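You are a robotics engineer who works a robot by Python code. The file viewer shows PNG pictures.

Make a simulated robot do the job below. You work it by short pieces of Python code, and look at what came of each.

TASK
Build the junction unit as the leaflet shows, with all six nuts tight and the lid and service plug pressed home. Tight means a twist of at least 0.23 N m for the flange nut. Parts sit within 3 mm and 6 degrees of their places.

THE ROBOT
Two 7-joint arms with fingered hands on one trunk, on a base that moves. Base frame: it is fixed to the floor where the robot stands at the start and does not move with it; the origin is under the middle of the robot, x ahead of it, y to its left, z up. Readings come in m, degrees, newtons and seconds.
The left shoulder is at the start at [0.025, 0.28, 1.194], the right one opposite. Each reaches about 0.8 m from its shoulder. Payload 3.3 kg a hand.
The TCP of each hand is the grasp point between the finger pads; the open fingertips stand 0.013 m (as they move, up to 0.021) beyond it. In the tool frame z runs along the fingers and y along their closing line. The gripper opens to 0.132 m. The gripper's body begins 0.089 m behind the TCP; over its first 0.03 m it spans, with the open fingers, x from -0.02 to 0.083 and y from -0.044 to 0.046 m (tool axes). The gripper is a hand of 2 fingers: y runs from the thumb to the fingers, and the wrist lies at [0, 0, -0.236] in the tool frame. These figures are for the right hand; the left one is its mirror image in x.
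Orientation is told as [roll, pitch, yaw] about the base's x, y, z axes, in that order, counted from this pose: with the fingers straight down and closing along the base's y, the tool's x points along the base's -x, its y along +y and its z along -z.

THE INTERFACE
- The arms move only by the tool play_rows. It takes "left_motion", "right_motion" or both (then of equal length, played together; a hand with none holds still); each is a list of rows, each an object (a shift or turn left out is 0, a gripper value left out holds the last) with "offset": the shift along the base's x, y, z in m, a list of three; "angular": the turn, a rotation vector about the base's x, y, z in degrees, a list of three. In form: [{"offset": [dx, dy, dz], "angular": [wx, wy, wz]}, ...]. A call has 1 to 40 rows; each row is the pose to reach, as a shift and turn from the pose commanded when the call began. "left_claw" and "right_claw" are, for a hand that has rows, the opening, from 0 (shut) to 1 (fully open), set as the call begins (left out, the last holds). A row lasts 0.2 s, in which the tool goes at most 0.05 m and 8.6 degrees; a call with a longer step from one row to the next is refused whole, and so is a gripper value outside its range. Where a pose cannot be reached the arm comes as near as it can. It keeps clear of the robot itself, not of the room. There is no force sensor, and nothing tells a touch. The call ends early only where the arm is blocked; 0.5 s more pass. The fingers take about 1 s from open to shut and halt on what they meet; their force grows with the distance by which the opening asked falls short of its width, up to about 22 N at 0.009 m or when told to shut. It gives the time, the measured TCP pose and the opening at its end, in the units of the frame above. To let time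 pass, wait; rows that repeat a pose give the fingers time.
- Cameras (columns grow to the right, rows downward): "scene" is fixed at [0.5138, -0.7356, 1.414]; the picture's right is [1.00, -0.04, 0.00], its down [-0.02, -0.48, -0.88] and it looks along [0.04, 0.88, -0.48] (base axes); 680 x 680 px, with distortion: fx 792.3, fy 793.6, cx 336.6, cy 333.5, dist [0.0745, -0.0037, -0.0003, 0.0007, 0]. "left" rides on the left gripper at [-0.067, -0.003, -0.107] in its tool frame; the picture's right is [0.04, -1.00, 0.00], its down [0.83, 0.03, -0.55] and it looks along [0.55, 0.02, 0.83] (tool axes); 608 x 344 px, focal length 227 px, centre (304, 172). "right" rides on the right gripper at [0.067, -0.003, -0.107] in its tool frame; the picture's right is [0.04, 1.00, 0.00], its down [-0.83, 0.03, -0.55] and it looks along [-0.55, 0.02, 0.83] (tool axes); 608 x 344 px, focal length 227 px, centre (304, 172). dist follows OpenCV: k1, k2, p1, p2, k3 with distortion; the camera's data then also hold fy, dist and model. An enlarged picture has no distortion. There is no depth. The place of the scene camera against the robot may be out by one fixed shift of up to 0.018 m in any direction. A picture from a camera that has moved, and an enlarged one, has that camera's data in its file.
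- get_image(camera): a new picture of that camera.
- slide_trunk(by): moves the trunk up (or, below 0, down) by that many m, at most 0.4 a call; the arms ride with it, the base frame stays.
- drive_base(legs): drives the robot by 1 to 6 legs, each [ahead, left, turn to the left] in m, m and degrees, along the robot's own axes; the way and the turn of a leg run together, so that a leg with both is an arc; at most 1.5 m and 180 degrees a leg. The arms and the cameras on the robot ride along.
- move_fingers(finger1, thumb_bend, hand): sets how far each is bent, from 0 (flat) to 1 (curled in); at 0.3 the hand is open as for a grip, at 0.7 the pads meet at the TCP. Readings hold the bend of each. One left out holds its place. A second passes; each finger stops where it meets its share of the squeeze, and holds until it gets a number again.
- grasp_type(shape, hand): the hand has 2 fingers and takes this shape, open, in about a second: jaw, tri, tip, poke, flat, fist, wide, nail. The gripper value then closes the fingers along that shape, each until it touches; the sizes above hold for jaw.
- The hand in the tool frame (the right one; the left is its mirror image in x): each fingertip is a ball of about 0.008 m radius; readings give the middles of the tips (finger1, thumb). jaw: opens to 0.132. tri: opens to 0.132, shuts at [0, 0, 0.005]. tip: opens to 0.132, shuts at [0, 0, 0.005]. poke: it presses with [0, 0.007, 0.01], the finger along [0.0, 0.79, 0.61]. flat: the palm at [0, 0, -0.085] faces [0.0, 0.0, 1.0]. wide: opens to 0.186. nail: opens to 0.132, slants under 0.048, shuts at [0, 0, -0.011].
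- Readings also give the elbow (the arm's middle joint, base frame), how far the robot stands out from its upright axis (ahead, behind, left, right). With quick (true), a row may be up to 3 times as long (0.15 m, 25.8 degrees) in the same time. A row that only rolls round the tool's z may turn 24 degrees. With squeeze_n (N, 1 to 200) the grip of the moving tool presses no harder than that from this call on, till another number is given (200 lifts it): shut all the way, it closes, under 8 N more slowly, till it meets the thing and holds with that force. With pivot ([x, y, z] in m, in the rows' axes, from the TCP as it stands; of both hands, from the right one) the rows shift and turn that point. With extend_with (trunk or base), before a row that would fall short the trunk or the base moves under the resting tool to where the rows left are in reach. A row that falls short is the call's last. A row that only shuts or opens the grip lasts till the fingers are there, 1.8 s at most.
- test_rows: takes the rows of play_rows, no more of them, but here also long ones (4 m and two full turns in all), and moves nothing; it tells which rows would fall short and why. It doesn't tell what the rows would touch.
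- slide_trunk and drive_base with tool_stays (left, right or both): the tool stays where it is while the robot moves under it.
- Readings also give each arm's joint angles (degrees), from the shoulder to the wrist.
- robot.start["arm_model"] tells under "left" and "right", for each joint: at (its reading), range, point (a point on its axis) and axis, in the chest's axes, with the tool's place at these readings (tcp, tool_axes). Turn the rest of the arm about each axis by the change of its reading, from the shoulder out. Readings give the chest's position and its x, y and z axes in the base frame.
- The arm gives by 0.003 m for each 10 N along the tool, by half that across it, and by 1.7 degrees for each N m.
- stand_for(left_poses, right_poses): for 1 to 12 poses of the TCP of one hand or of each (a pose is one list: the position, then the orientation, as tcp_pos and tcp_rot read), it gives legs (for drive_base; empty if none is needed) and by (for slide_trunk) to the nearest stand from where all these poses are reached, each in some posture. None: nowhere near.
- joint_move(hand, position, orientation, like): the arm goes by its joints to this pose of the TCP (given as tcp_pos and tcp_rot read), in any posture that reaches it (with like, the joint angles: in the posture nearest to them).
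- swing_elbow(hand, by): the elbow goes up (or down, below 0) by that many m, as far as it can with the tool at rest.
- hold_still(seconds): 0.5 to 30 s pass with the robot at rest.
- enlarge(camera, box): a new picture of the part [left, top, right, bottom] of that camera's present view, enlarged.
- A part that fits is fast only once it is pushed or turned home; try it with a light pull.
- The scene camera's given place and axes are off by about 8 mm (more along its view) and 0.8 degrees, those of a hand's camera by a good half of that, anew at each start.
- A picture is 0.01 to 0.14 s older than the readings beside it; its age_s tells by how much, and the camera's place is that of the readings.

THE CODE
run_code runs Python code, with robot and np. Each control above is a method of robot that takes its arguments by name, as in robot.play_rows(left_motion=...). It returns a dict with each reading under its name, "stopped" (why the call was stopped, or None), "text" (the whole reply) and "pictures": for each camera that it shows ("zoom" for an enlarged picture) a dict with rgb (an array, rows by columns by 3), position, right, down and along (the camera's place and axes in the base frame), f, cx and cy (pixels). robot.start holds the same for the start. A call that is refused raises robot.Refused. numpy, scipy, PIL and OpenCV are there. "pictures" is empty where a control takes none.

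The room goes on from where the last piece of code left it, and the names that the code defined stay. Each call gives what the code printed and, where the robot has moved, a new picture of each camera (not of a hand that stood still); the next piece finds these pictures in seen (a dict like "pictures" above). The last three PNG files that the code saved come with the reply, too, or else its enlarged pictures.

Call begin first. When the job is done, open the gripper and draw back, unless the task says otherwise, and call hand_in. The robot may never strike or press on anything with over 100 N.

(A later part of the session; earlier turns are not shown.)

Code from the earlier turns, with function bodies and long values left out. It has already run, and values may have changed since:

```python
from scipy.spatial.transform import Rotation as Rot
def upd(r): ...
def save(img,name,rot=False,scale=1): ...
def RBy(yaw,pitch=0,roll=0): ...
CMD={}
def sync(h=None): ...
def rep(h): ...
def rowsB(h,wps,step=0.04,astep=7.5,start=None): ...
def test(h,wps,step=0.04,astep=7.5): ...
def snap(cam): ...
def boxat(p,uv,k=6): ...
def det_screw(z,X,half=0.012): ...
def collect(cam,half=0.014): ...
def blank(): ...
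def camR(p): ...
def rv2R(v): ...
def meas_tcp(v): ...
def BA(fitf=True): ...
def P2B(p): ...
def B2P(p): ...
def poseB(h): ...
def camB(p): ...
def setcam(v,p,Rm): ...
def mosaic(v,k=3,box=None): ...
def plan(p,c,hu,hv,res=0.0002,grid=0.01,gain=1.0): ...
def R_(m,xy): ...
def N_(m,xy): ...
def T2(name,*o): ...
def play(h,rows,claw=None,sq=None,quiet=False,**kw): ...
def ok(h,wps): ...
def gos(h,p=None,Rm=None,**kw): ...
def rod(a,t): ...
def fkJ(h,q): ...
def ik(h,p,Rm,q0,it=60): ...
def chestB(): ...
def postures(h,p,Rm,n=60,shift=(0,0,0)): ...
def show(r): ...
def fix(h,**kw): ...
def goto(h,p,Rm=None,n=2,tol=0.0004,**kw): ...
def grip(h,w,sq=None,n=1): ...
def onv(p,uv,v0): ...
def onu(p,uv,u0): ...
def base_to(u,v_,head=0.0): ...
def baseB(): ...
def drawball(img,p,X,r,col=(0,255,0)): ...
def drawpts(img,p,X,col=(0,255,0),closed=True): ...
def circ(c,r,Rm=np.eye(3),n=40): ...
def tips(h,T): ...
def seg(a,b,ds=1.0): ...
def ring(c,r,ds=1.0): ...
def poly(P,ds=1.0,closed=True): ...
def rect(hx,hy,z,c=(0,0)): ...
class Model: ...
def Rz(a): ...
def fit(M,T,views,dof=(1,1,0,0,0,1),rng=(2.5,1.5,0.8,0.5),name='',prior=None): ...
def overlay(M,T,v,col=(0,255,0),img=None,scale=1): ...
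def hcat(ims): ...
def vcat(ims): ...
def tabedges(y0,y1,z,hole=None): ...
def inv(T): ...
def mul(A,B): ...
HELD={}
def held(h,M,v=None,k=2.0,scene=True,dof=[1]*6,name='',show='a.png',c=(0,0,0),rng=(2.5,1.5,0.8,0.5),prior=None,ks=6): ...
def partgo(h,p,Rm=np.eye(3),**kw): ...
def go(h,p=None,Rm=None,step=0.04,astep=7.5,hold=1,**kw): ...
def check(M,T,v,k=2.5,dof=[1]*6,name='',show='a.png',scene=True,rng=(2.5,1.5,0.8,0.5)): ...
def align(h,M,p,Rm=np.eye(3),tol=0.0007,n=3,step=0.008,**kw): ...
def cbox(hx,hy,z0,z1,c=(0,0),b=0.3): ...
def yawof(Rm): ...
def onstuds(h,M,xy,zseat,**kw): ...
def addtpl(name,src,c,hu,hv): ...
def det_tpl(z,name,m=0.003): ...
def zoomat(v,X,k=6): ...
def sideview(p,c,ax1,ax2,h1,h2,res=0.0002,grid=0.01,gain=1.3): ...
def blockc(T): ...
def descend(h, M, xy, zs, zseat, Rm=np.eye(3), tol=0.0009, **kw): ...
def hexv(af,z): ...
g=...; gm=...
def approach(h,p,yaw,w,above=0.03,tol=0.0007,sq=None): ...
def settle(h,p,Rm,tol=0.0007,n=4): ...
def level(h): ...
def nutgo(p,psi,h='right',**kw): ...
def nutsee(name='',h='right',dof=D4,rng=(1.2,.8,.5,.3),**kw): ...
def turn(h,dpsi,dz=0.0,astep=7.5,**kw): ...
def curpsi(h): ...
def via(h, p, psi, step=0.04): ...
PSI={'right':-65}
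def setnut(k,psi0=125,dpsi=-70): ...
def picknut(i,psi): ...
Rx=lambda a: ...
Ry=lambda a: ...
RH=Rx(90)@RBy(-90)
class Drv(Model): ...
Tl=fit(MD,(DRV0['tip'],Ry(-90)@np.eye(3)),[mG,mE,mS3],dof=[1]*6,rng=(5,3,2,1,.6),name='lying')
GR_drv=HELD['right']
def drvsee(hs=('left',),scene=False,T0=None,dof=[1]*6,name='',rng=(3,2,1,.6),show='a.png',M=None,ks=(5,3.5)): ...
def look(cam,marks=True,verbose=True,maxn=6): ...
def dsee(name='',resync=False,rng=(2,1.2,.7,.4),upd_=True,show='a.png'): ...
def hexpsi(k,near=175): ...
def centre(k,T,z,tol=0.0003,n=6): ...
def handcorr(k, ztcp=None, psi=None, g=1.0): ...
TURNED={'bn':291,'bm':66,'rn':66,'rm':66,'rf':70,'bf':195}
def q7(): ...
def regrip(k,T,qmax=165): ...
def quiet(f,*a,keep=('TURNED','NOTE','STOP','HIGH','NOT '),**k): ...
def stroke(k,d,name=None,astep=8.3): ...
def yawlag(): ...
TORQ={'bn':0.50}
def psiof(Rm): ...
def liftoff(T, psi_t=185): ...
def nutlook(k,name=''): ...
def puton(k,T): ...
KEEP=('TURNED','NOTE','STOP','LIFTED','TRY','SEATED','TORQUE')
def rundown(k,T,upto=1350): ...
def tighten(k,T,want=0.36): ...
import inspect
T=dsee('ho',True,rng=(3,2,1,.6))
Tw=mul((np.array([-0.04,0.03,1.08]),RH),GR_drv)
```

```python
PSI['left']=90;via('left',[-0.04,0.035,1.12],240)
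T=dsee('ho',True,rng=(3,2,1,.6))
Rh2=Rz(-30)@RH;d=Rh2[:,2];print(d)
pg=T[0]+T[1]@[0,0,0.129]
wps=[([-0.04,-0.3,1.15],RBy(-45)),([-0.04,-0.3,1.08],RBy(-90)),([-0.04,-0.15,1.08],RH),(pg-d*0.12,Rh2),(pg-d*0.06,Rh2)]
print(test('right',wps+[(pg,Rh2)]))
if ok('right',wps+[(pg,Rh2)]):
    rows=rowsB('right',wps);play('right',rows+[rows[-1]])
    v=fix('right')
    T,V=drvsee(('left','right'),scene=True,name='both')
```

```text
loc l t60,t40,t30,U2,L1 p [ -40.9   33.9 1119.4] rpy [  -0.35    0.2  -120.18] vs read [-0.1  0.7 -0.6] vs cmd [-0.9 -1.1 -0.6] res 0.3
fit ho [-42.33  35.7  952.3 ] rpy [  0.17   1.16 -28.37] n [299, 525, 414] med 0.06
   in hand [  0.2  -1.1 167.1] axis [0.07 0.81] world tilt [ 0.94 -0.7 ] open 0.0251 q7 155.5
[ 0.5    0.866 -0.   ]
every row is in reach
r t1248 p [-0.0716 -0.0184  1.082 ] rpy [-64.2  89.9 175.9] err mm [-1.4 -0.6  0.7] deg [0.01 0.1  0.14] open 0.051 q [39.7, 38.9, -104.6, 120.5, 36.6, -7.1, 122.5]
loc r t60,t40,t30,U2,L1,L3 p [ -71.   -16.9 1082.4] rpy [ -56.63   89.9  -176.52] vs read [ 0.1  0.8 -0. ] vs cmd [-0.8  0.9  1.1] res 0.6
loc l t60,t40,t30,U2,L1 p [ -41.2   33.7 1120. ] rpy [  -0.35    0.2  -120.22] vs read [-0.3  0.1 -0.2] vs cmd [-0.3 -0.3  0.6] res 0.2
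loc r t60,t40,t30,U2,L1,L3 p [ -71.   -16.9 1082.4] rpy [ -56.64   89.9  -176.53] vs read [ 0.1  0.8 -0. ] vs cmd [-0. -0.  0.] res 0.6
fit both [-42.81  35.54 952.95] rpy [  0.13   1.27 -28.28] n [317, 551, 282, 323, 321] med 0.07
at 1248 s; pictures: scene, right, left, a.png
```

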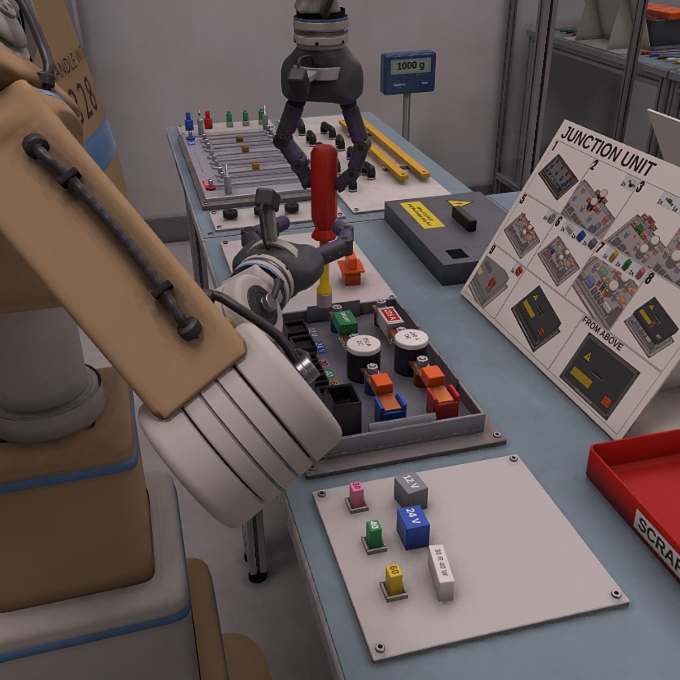

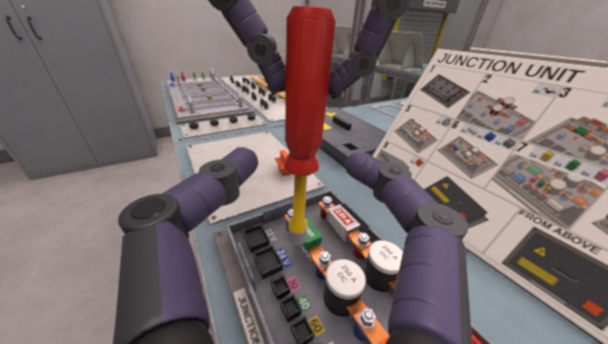

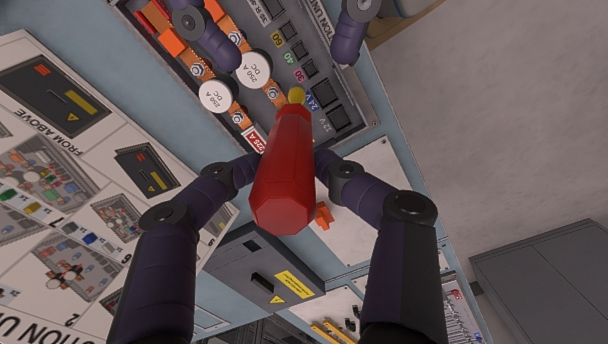

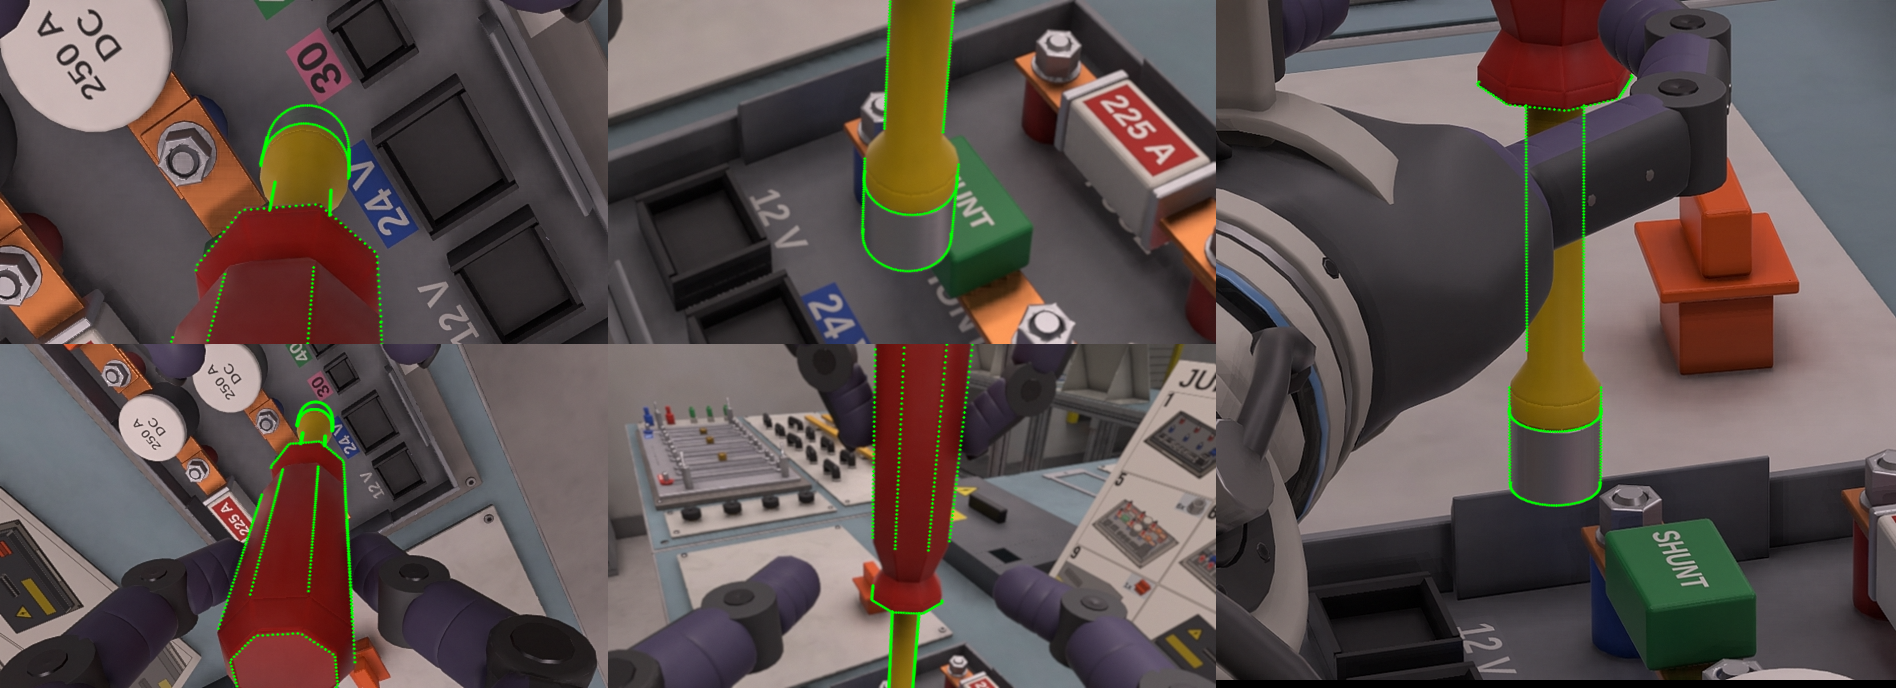

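```python
G=(np.array([-0.129,0,0.004]),np.array([[0,0,1.],[1,0,0],[0,1,0]]))
Th=mul(T,inv(G));print(Th[0],Rot.from_matrix(Th[1]@Rh2.T).as_rotvec(degrees=True))
gos('right',Th[0]-d*0.025,Th[1],step=0.02,quiet=True);fix('right')
go('right',Th[0],Th[1],step=0.01,quiet=True);v=fix('right')
v=settle('right',Th[0],Th[1],0.001,2)
T,V=drvsee(('left','right'),scene=False,name='both',T0=T)
Gn=mul(inv(V['right']['T']),T);print(Gn)
if np.abs(Gn[0]-G[0]).max()<0.003:
    grip('right',0.0,sq=200,n=2)
    T,V=drvsee(('left','right'),scene=False,name='both',T0=T)
    HELD['right']=mul(inv(V['right']['T']),T);print(HELD['right'])
```

```text
[-0.0423  0.0304  1.0819] [0.7341 1.0413 1.7202]
loc r t30,t24,t12,U2,L1,L3 p [ -54.2    8.6 1081.5] rpy [-103.07   88.75  138.54] vs read [ 0.1  0.7 -0.5] vs cmd [ 0.6 -0.2 -0.4] res 0.4
loc r t24,t12,U2,L1,L3 p [ -42.5   30.5 1081.8] rpy [-85.55  88.69 156.18] vs read [-0.6  0.9 -0. ] vs cmd [-0.2  0.1 -0.1] res 0.6
loc r t24,t12,U2,L1,L3 p [ -42.1   30.4 1081.9] rpy [-85.31  88.71 156.42] vs read [-0.5  0.8 -0.1] vs cmd [0.2 0.  0. ] res 0.7
loc l t60,t40,t30,U2,L1 p [ -40.6   34.  1119.6] rpy [  -0.39    0.21 -120.18] vs read [-0.5  0.8 -0. ] vs cmd [0.3 0.  0.2] res 0.3
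loc r t24,t12,U2,L1,L3 p [ -42.1   30.4 1081.9] rpy [-85.3   88.71 156.43] vs read [-0.5  0.8 -0.1] vs cmd [-0.  0. -0.] res 0.7
fit both [-42.13  36.15 951.86] rpy [  0.17   1.31 -28.36] n [318, 539, 271, 215] med 0.07
(array([-0.1301,  0.0002,  0.0053]), array([[-0.0005,  0.0048,  1.    ],
       [ 1.    ,  0.0016,  0.0005],
       [-0.0016,  1.    , -0.0048]]))
open 0.0265 [0.63, 0.62] [[0.0003, 0.02, 0.0034], [-0.0002, -0.0201, 0.0042]]
loc l t60,t40,t30,U2,L1 p [ -40.6   34.  1119.7] rpy [  -0.41    0.16 -120.18] vs read [-0.4  1.   0.1] vs cmd [0.3 0.  0.2] res 0.3
loc r t24,t12,U2,L1,L3 p [ -42.1   30.4 1082. ] rpy [-84.6   88.71 157.13] vs read [-0.5  0.8  0. ] vs cmd [ 0.  -0.   0.1] res 1.0
fit both [-43.85  34.01 951.92] rpy [ -0.76   1.47 -28.45] n [331, 537, 281, 211] med 0.07
(array([-0.1301, -0.0003,  0.0027]), array([[-0.0033, -0.0112,  0.9999],
       [ 1.    ,  0.0029,  0.0033],
       [-0.003 ,  0.9999,  0.0111]]))
at 1252 s; pictures: scene, right, a.png
```

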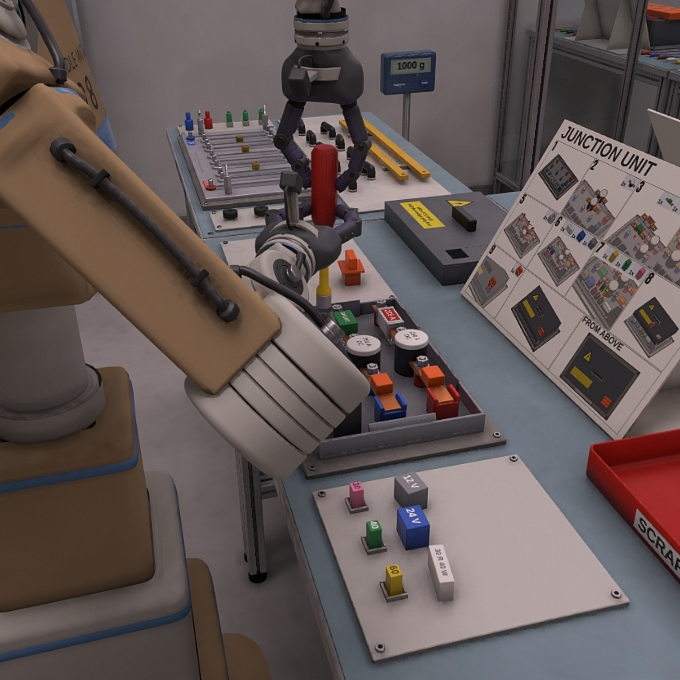

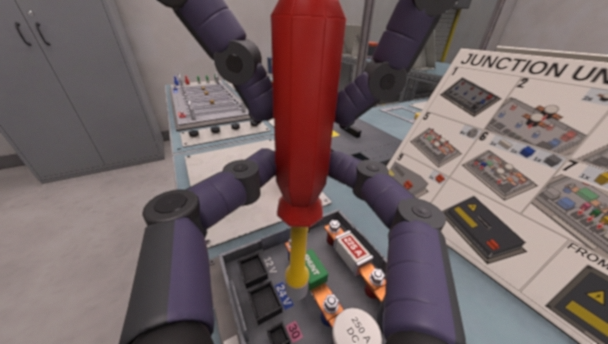

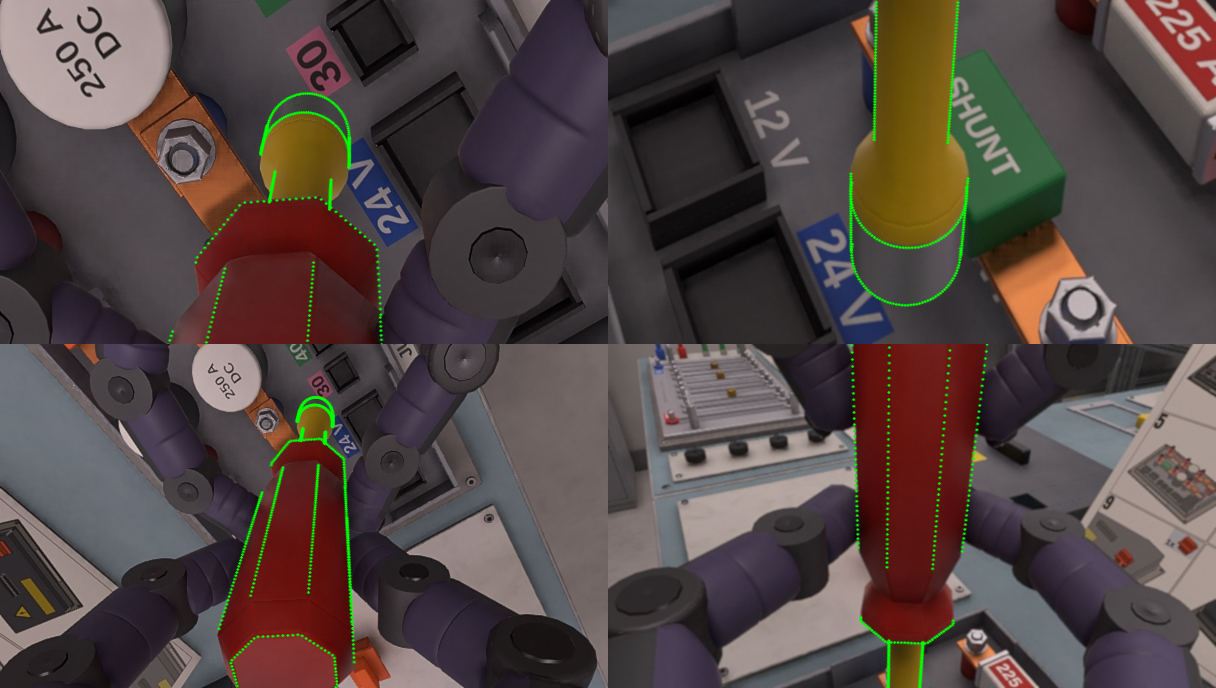

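```python
grip('left',0.055,n=2)
go('left',CMD['left'][0]+[0,0,0.08],step=0.02,quiet=True)
PSI['left']=240;via('left',[-0.02,0.22,1.2],180)
T,V=drvsee(('right',),scene=False,name='r');HELD['right']=mul(inv(V['right']['T']),T);print(HELD['right'])
wps=[([-0.04,-0.15,1.08],RH),([-0.04,-0.3,1.08],RBy(-90)),([-0.03,-0.38,1.04],RBy(-45)),([-0.0215,-0.4635,0.98],RBy(-1.3))]
if ok('right',wps):
    rows=rowsB('right',wps,0.03,6);play('right',rows+[rows[-1]])
    fix('right');T,V=drvsee(('right',),scene=True,name='r');HELD['right']=mul(inv(V['right']['T']),T);print(HELD['right'])
```

```text
open 0.0554 [0.53, 0.53] [[-0.0001, 0.0355, 0.0049], [-0.0003, -0.0364, 0.0037]]
loc r t24,t12,U2,L1,L3 p [ -42.2   31.9 1081.5] rpy [-97.81  88.61 143.92] vs read [-0.8  0.4  0.4] vs cmd [-0.1  1.5 -0.5] res 2.2
fit r [-43.39  37.08 951.04] rpy [ -0.44   1.59 -27.7 ] n [279, 221] med 0.09
(array([-0.1305, -0.0003,  0.0036]), array([[-0.0037, -0.0112,  0.9999],
       [ 0.9999, -0.0098,  0.0036],
       [ 0.0098,  0.9999,  0.0113]]))
r t1266 p [-0.0234 -0.4658  0.9775] rpy [ 0.1  0.5 -1.4] err mm [-1.9 -2.3 -2.5] deg [ 0.11  0.5  -0.06] open 0.0263 q [104.1, 57.1, -125.3, 96.1, -65.9, 5.2, 39.0]
loc r R4,R3,U3 p [ -23.9 -465.2  977.1] rpy [ 0.06  0.46 -1.32] vs read [ 0.   0.3 -0.5] vs cmd [-2.4 -1.7 -2.9] res 0.3
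loc r R4,R3,U3 p [ -23.9 -465.2  977.1] rpy [ 0.06  0.46 -1.32] vs read [ 0.   0.3 -0.5] vs cmd [-0. -0. -0.] res 0.3
fit r [ 105.78 -468.28  978.79] rpy [-92.79  -2.87  88.6 ] n [296, 230, 352] med 0.08
(array([-0.1297, -0.0001, -0.0028]), array([[-0.0009, -0.0567,  0.9984],
       [ 0.9988,  0.0489,  0.0037],
       [-0.049 ,  0.9972,  0.0566]]))
at 1266 s; pictures: scene, right, left, a.png
```

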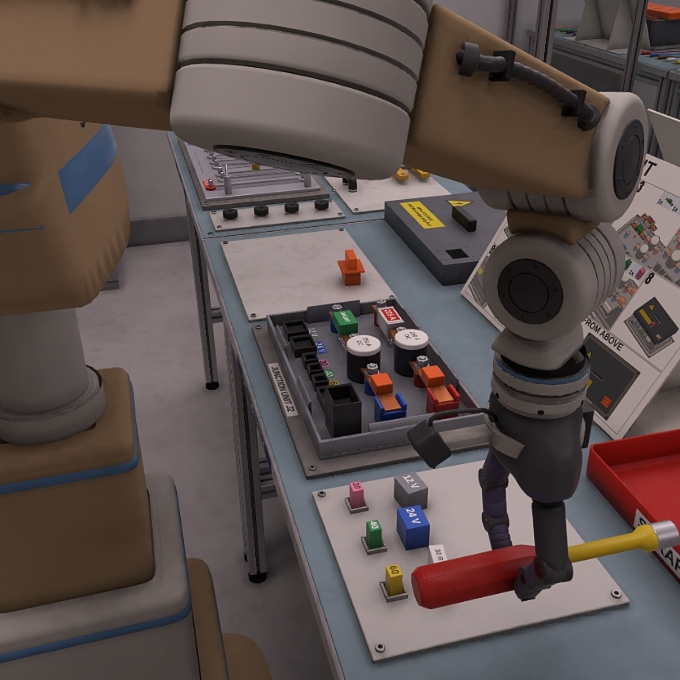

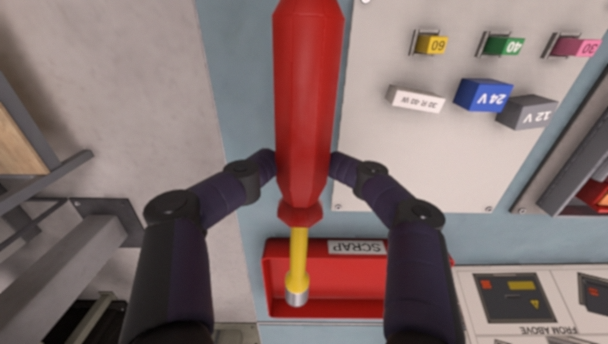

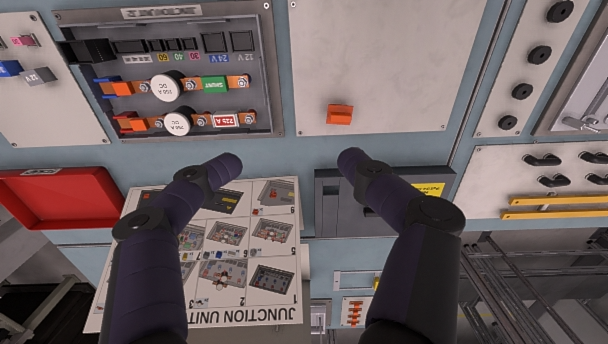

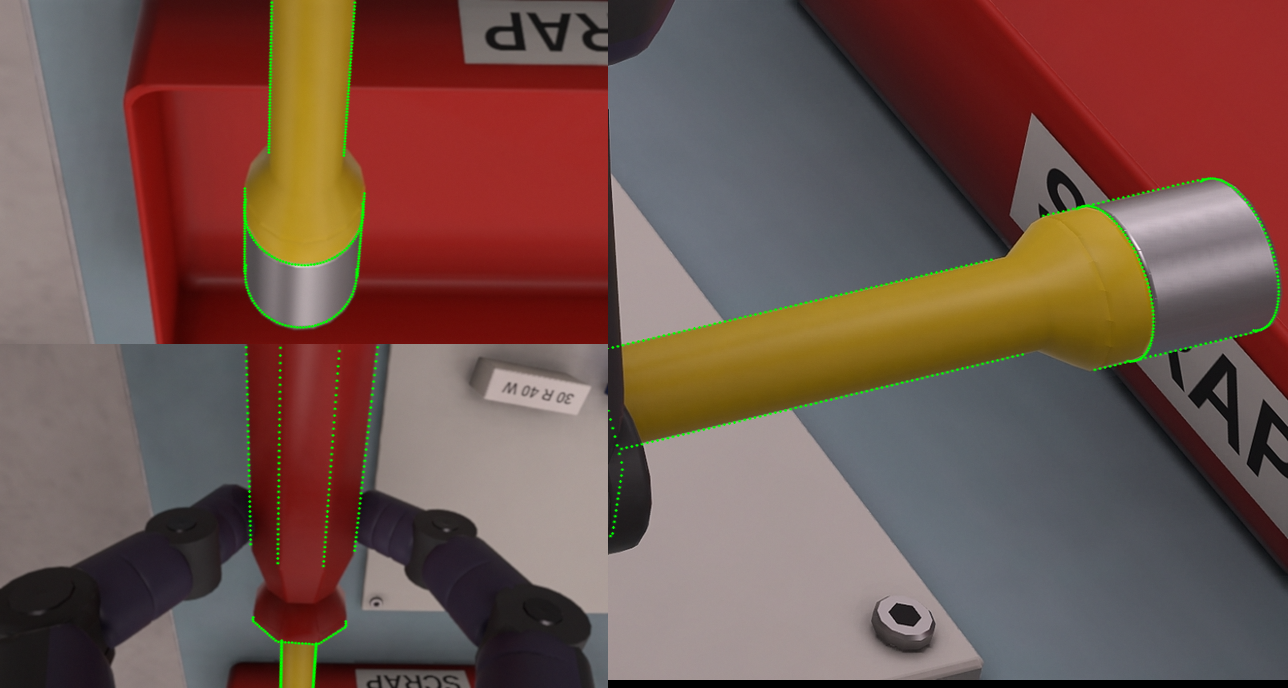

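```python
gos('right',[-0.0215,-0.4635,0.895],RBy(-1.3),step=0.02,quiet=True);fix('right')
T,V=drvsee(('right',),scene=True,name='r');HELD['right']=mul(inv(V['right']['T']),T)
go('right',[-0.0215,-0.4635,0.876],RBy(-1.3),step=0.005,quiet=True);fix('right')
go('right',[-0.0215,-0.4635,0.8712],RBy(-1.3),step=0.003,quiet=True);fix('right')
T,V=drvsee(('right',),scene=True,name='r');HELD['right']=mul(inv(V['right']['T']),T)
print(T[0],T[0]+T[1]@[0,0,0.129],T[0]+T[1]@[0,0,0.206])
```

```text
loc r R4,R3,U3 p [ -20.8 -464.6  898.3] rpy [ 0.02  0.09 -1.38] vs read [ 0.4 -0.2 -0. ] vs cmd [ 0.7 -1.1  3.3] res 0.2
loc r R4,R3,U3 p [ -20.8 -464.6  898.3] rpy [ 0.02  0.09 -1.38] vs read [ 0.4 -0.2 -0. ] vs cmd [-0. -0.  0.] res 0.2
fit r [ 108.82 -467.79  901.1 ] rpy [-93.28  -2.88  88.59] n [278, 230, 352] med 0.08
loc r R4,R3 p [ -19.9 -461.   872.8] rpy [-0.01 -0.21 -0.81] vs read [ 0.1 -0.6  0.3] vs cmd [ 1.6  2.5 -3.2] res 0.3
loc r R4,R3 p [ -21.2 -463.6  871.9] rpy [ 0.02 -0.14 -1.36] vs read [ 0.5 -0.1  0.7] vs cmd [ 0.3 -0.1  0.7] res 0.1
loc r R4,R3 p [ -21.2 -463.6  871.9] rpy [ 0.02 -0.14 -1.36] vs read [ 0.5 -0.1  0.7] vs cmd [-0. -0.  0.] res 0.1
fit r [ 108.35 -466.93  872.55] rpy [-92.2   -2.67  88.5 ] n [274, 230, 348] med 0.06
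[ 0.1083 -0.4669  0.8725] [-0.0205 -0.4633  0.8676] [-0.0974 -0.4612  0.8647]
at 1270 s; pictures: scene, right, a.png
```

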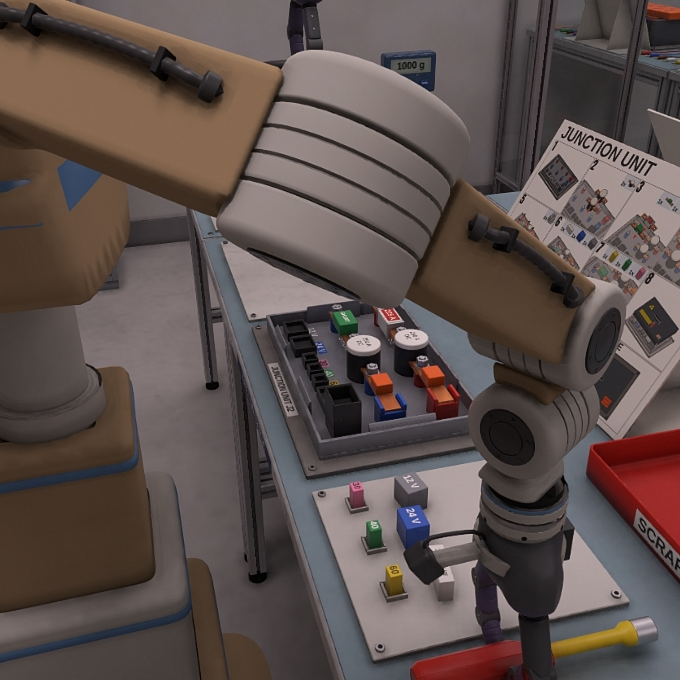

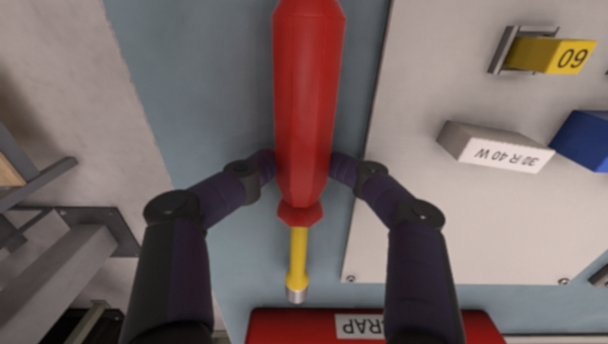

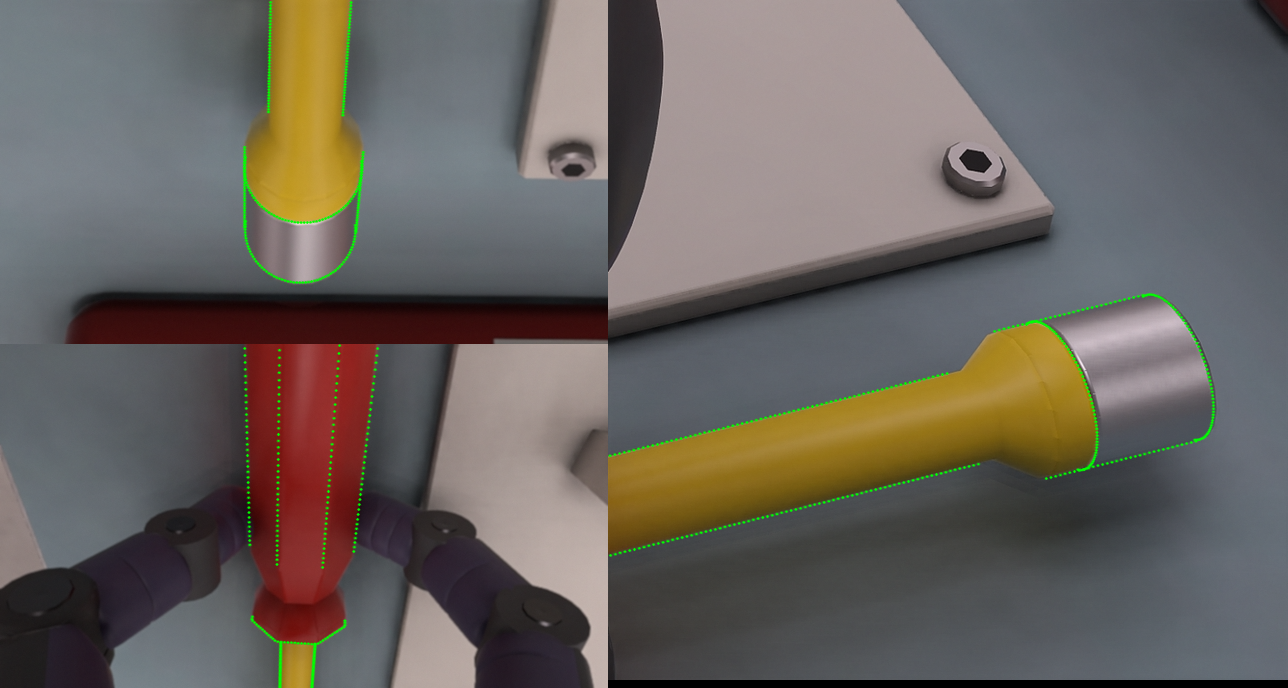

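```python
go('right',CMD['right'][0]+[0,0,-0.0018],step=0.002,quiet=True)
grip('right',0.046,n=2)
go('right',CMD['right'][0]+[0,0,0.03],step=0.01,quiet=True);v=fix('right')
T,V=drvsee(('right',),scene=True,name='laid',T0=Tl);print(T[0],T[0]+T[1]@[0,0,0.206])
go('right',CMD['right'][0]+[0,0,0.06],quiet=True)
gos('right',[-0.02,-0.30,0.95],RBy(0),claw=0.9,quiet=True);v=fix('right');mG=mosaic(v,3)
save(mG['rgb'],'b.png',rot=True)
```

```text
open 0.0464 [0.56, 0.56] [[0.0003, 0.0317, 0.0054], [-0.0001, -0.031, 0.004]]
loc r R4,R3,U3 p [ -21.6 -463.   901.2] rpy [ 0.04 -0.11 -1.28] vs read [-0.2 -0.4  0.1] vs cmd [-0.4  0.6  1.1] res 0.2
loc r R4,R3,U3 p [ -21.6 -463.   901.2] rpy [ 0.04 -0.11 -1.28] vs read [-0.2 -0.4  0.1] vs cmd [ 0. -0.  0.] res 0.2
fit laid [ 108.84 -468.3   865.38] rpy [ 91.75 -87.43 -93.62] n [293, 280, 353] med 0.06
[ 0.1088 -0.4683  0.8654] [-0.0971 -0.4616  0.8651]
loc r R3,R4,U3 p [ -22.4 -297.8  948.9] rpy [-0.03  0.15 -0.36] vs read [-0.1 -0.3 -0.5] vs cmd [-2.4  2.2 -1.1] res 0.2
at 1276 s; pictures: scene, right, a.png, b.png
```

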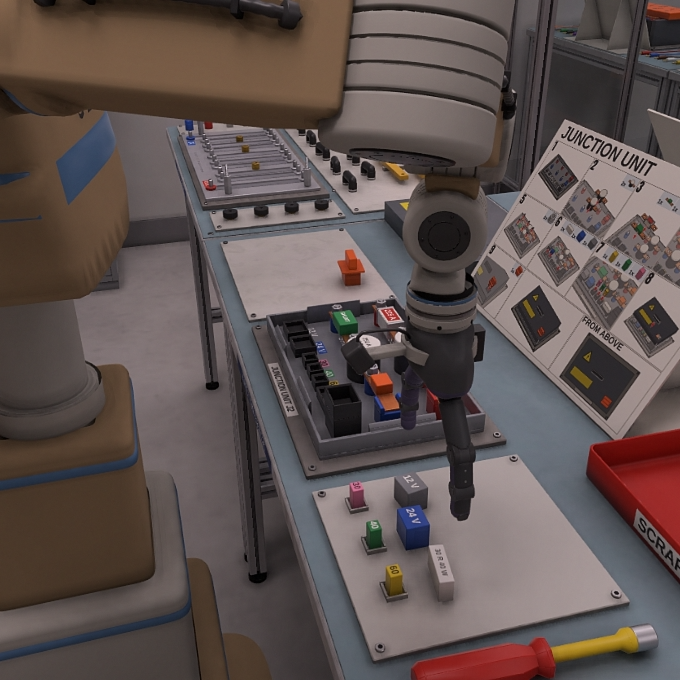

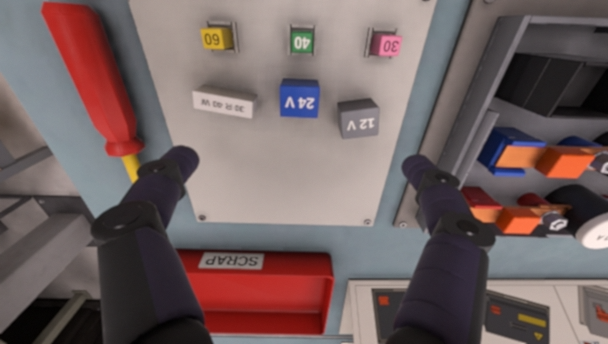

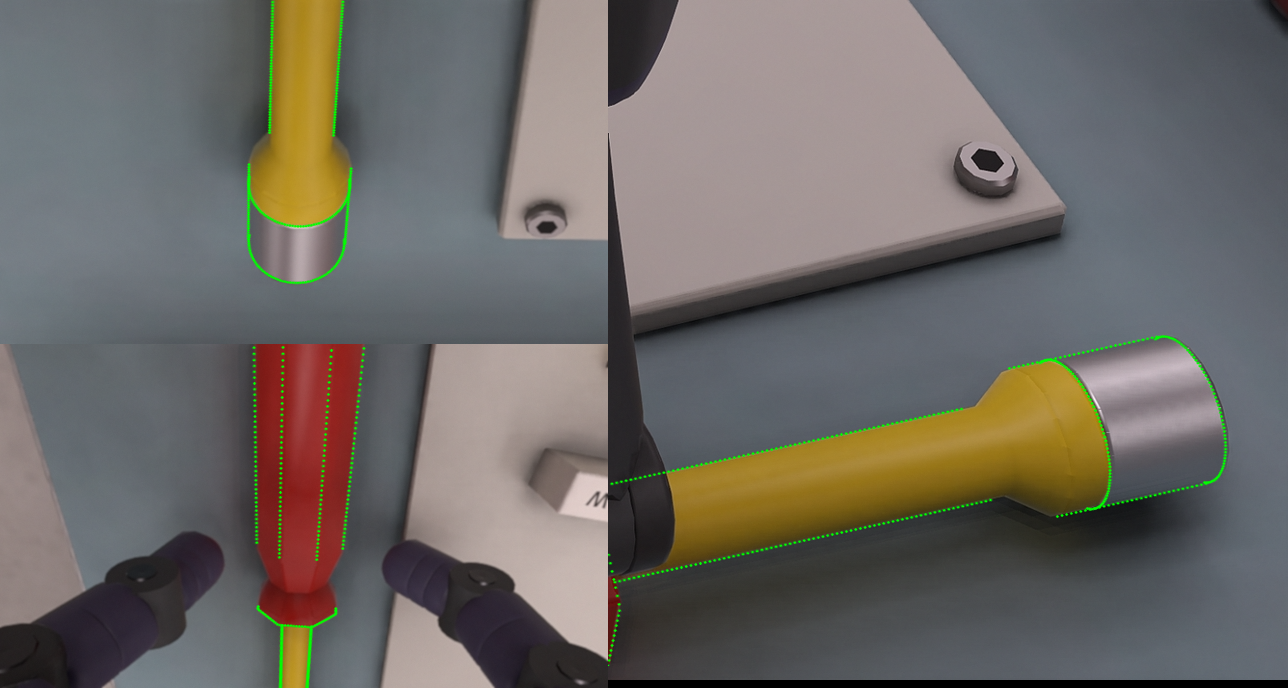

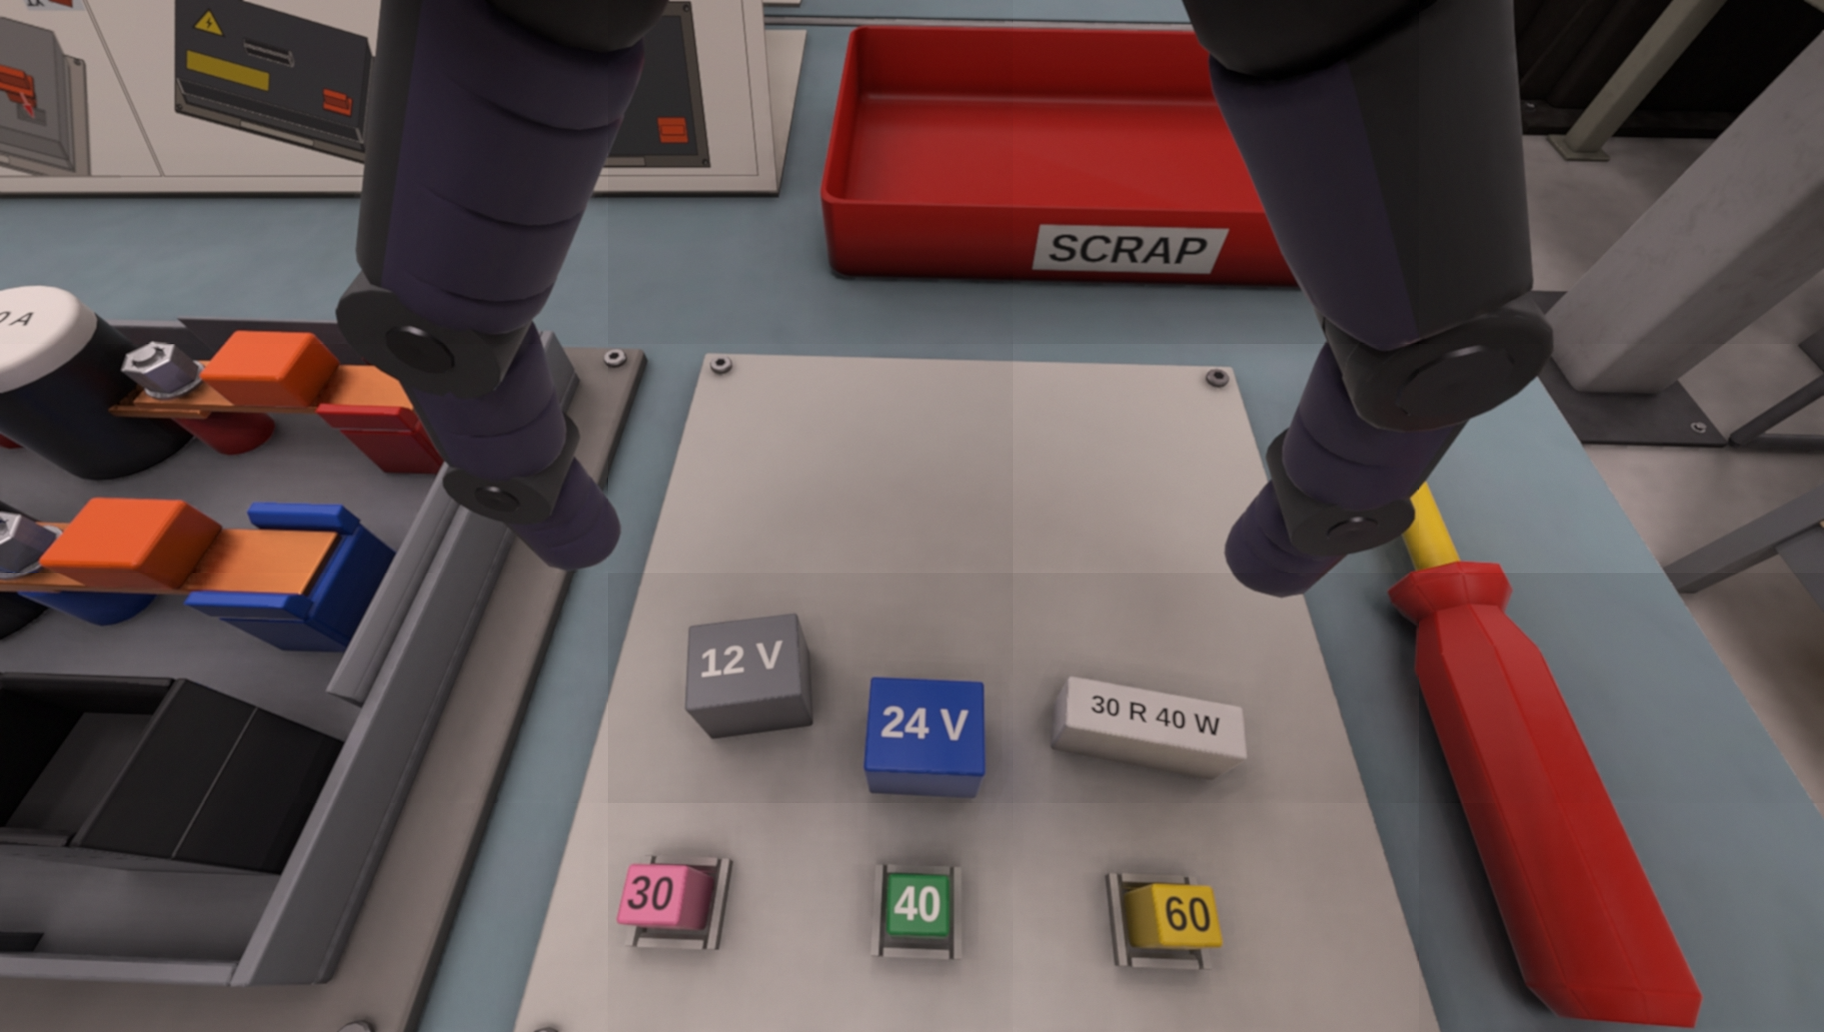

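```python
save(hcat([plan(mG,(-0.035,-0.278,0.884),0.03,0.05,0.00012),plan(mG,(-0.035,-0.36,0.8804),0.03,0.035,0.00012)]),'a.png')
save(plan(mG,(-0.08,-0.30,0.8822),0.015,0.08,0.0001),'b.png')
gos('right',[-0.04,-0.40,1.05],RBy(0),quiet=True)
PSI['left']=180;via('left',[0.0,0.10,1.02],180);gos('left',[0.005,0.075,0.975],RBy(180),claw=0.9,quiet=True);v=fix('left');mH=mosaic(v,3);save(mH['rgb'],'c.png',rot=True)
```

```text
loc l t24,t12,t30,U4,R3 p [  6.   76.4 978. ] rpy [   0.1    -0.2  -179.89] vs read [1.1 0.6 0.8] vs cmd [1.  1.4 3. ] res 0.4
at 1281 s; pictures: scene, right, left, a.png, b.png, c.png
```

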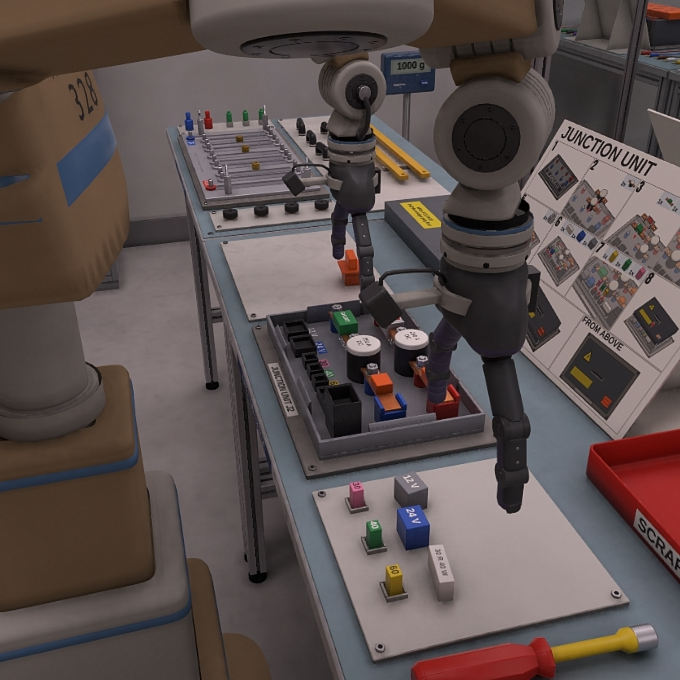

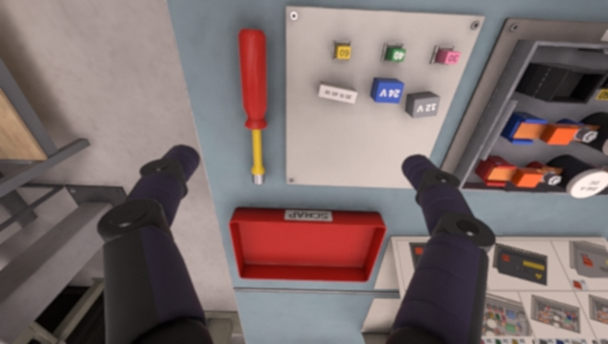

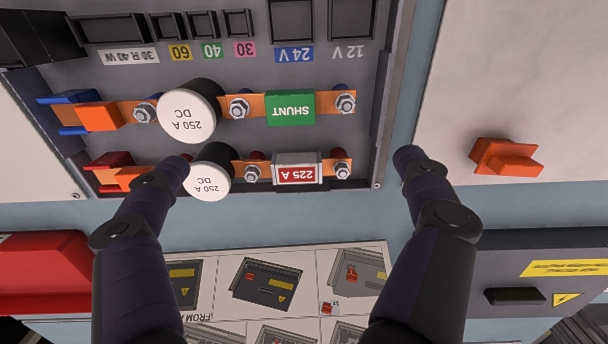

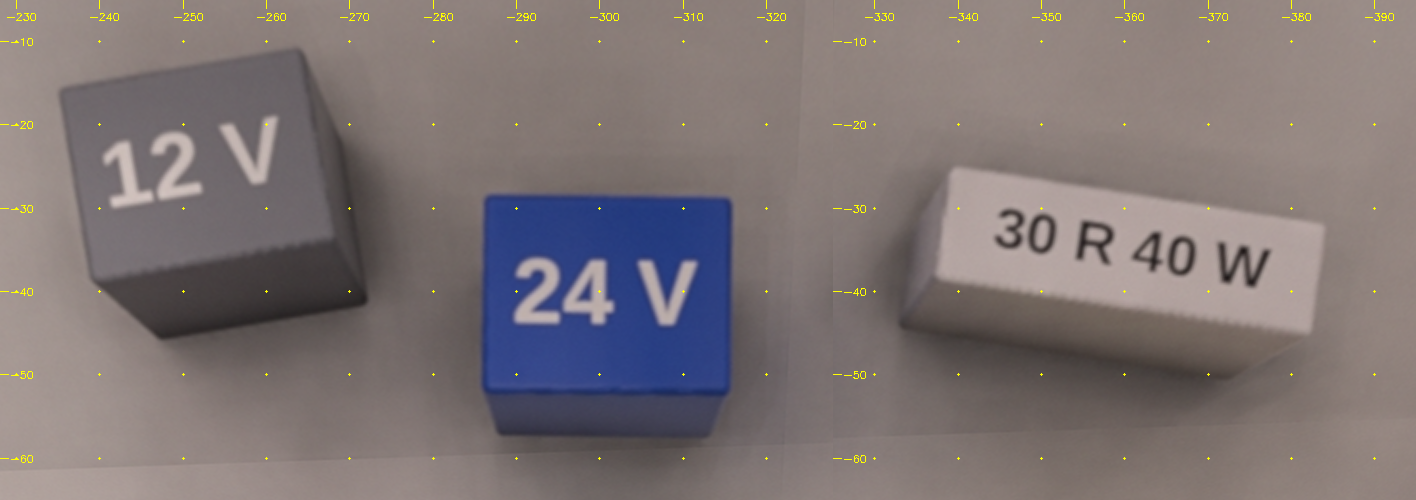

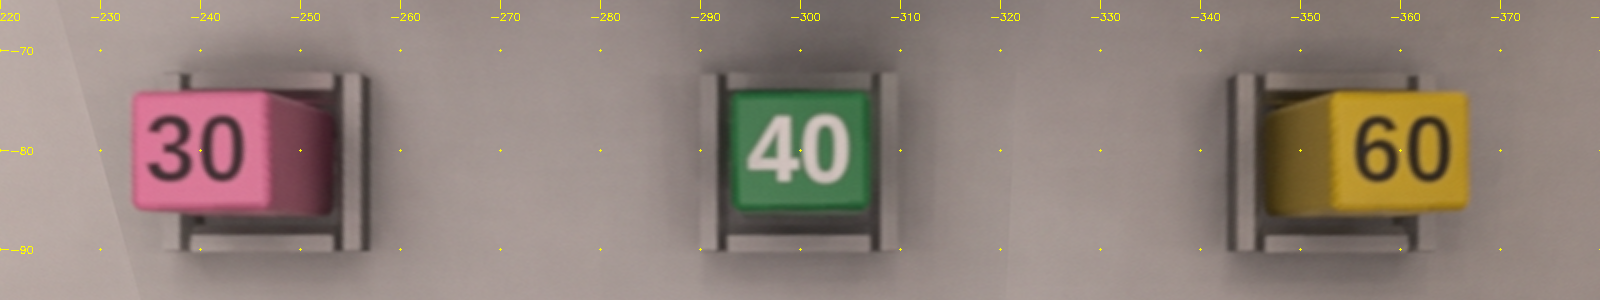

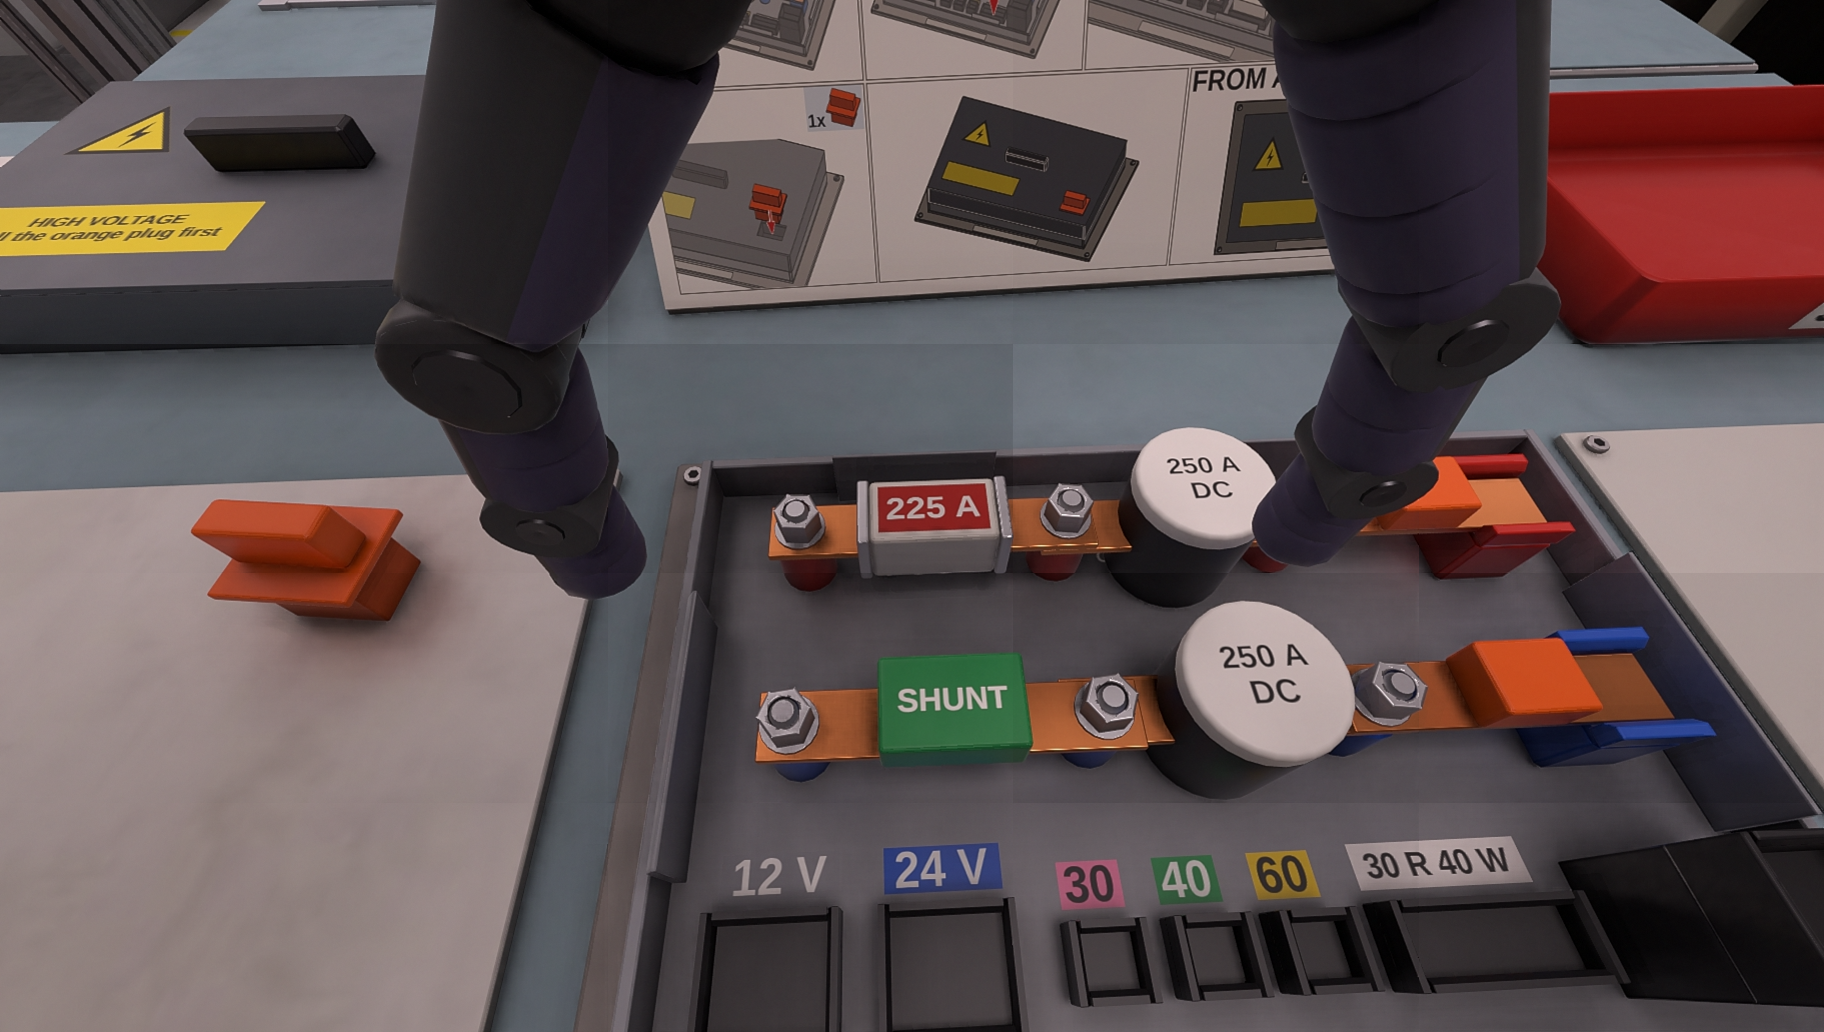

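```python
MS=[]
for vv in (0.10,0.0,-0.09):
    gos('left',[-0.03,vv,0.945],RBy(180),quiet=True);v=fix('left');MS.append(mosaic(v,4,[0,0,608,172]))
g=lambda im:np.clip(255*(im/255.)**0.6,0,255).astype(np.uint8)
def gm(m):
    m=dict(m);m['rgb']=g(m['rgb']);return m
save(plan(gm(MS[0]),(-0.064,0.10,0.879),0.025,0.055,0.00008),'a.png')
save(plan(gm(MS[1]),(-0.064,0.0,0.879),0.025,0.055,0.00008),'b.png')
save(gm(MS[2])['rgb'],'c.png',rot=True)
```

```text
loc l t12,t24,t30,U4,L3,R3 p [-30.   98.9 943.4] rpy [   0.08   -0.26 -179.88] vs read [ 0.3 -0.5 -0.5] vs cmd [ 0.  -1.1 -1.6] res 0.4
loc l t40,t30,t60,U1 p [-30.    1.1 944.6] rpy [ -0.01   0.22 179.77] vs read [ 0.4  0.5 -0.8] vs cmd [ 0.   1.1 -0.4] res 0.3
left hand would fall short: row 2, 3 (row 2: the arm would meet the robot's body; short by 0.025 m and 0.0 degrees; no clear posture reaches the last pose from here; it does with the base 0.0 m ahead and -0.1 to the left; it does with the tool turned by [-15.0, -3.0, 0.0] degrees about the base axes; with extend_with the robot looks for a place from which the rows are in reach)
Traceback (most recent call last):
  File "code107", line 3, in <module>
    gos('left',[-0.03,vv,0.945],RBy(180),quiet=True);v=fix('left');MS.append(mosaic(v,4,[0,0,608,172]))
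    ~~~^^^^^^^^^^^^^^^^^^^^^^^^^^^^^^^^^^^^^^^^^^^^^
  File "code19", line 23, in gos
    if not ok(h,[(p,Rm)]): raise RuntimeError('unreachable')
                           ^^^^^^^^^^^^^^^^^^^^^^^^^^^^^^^^^
RuntimeError: unreachable
at 1283 s; pictures: scene, left, 7110_zoom.png, 7111_zoom.png, 7112_zoom.png
```

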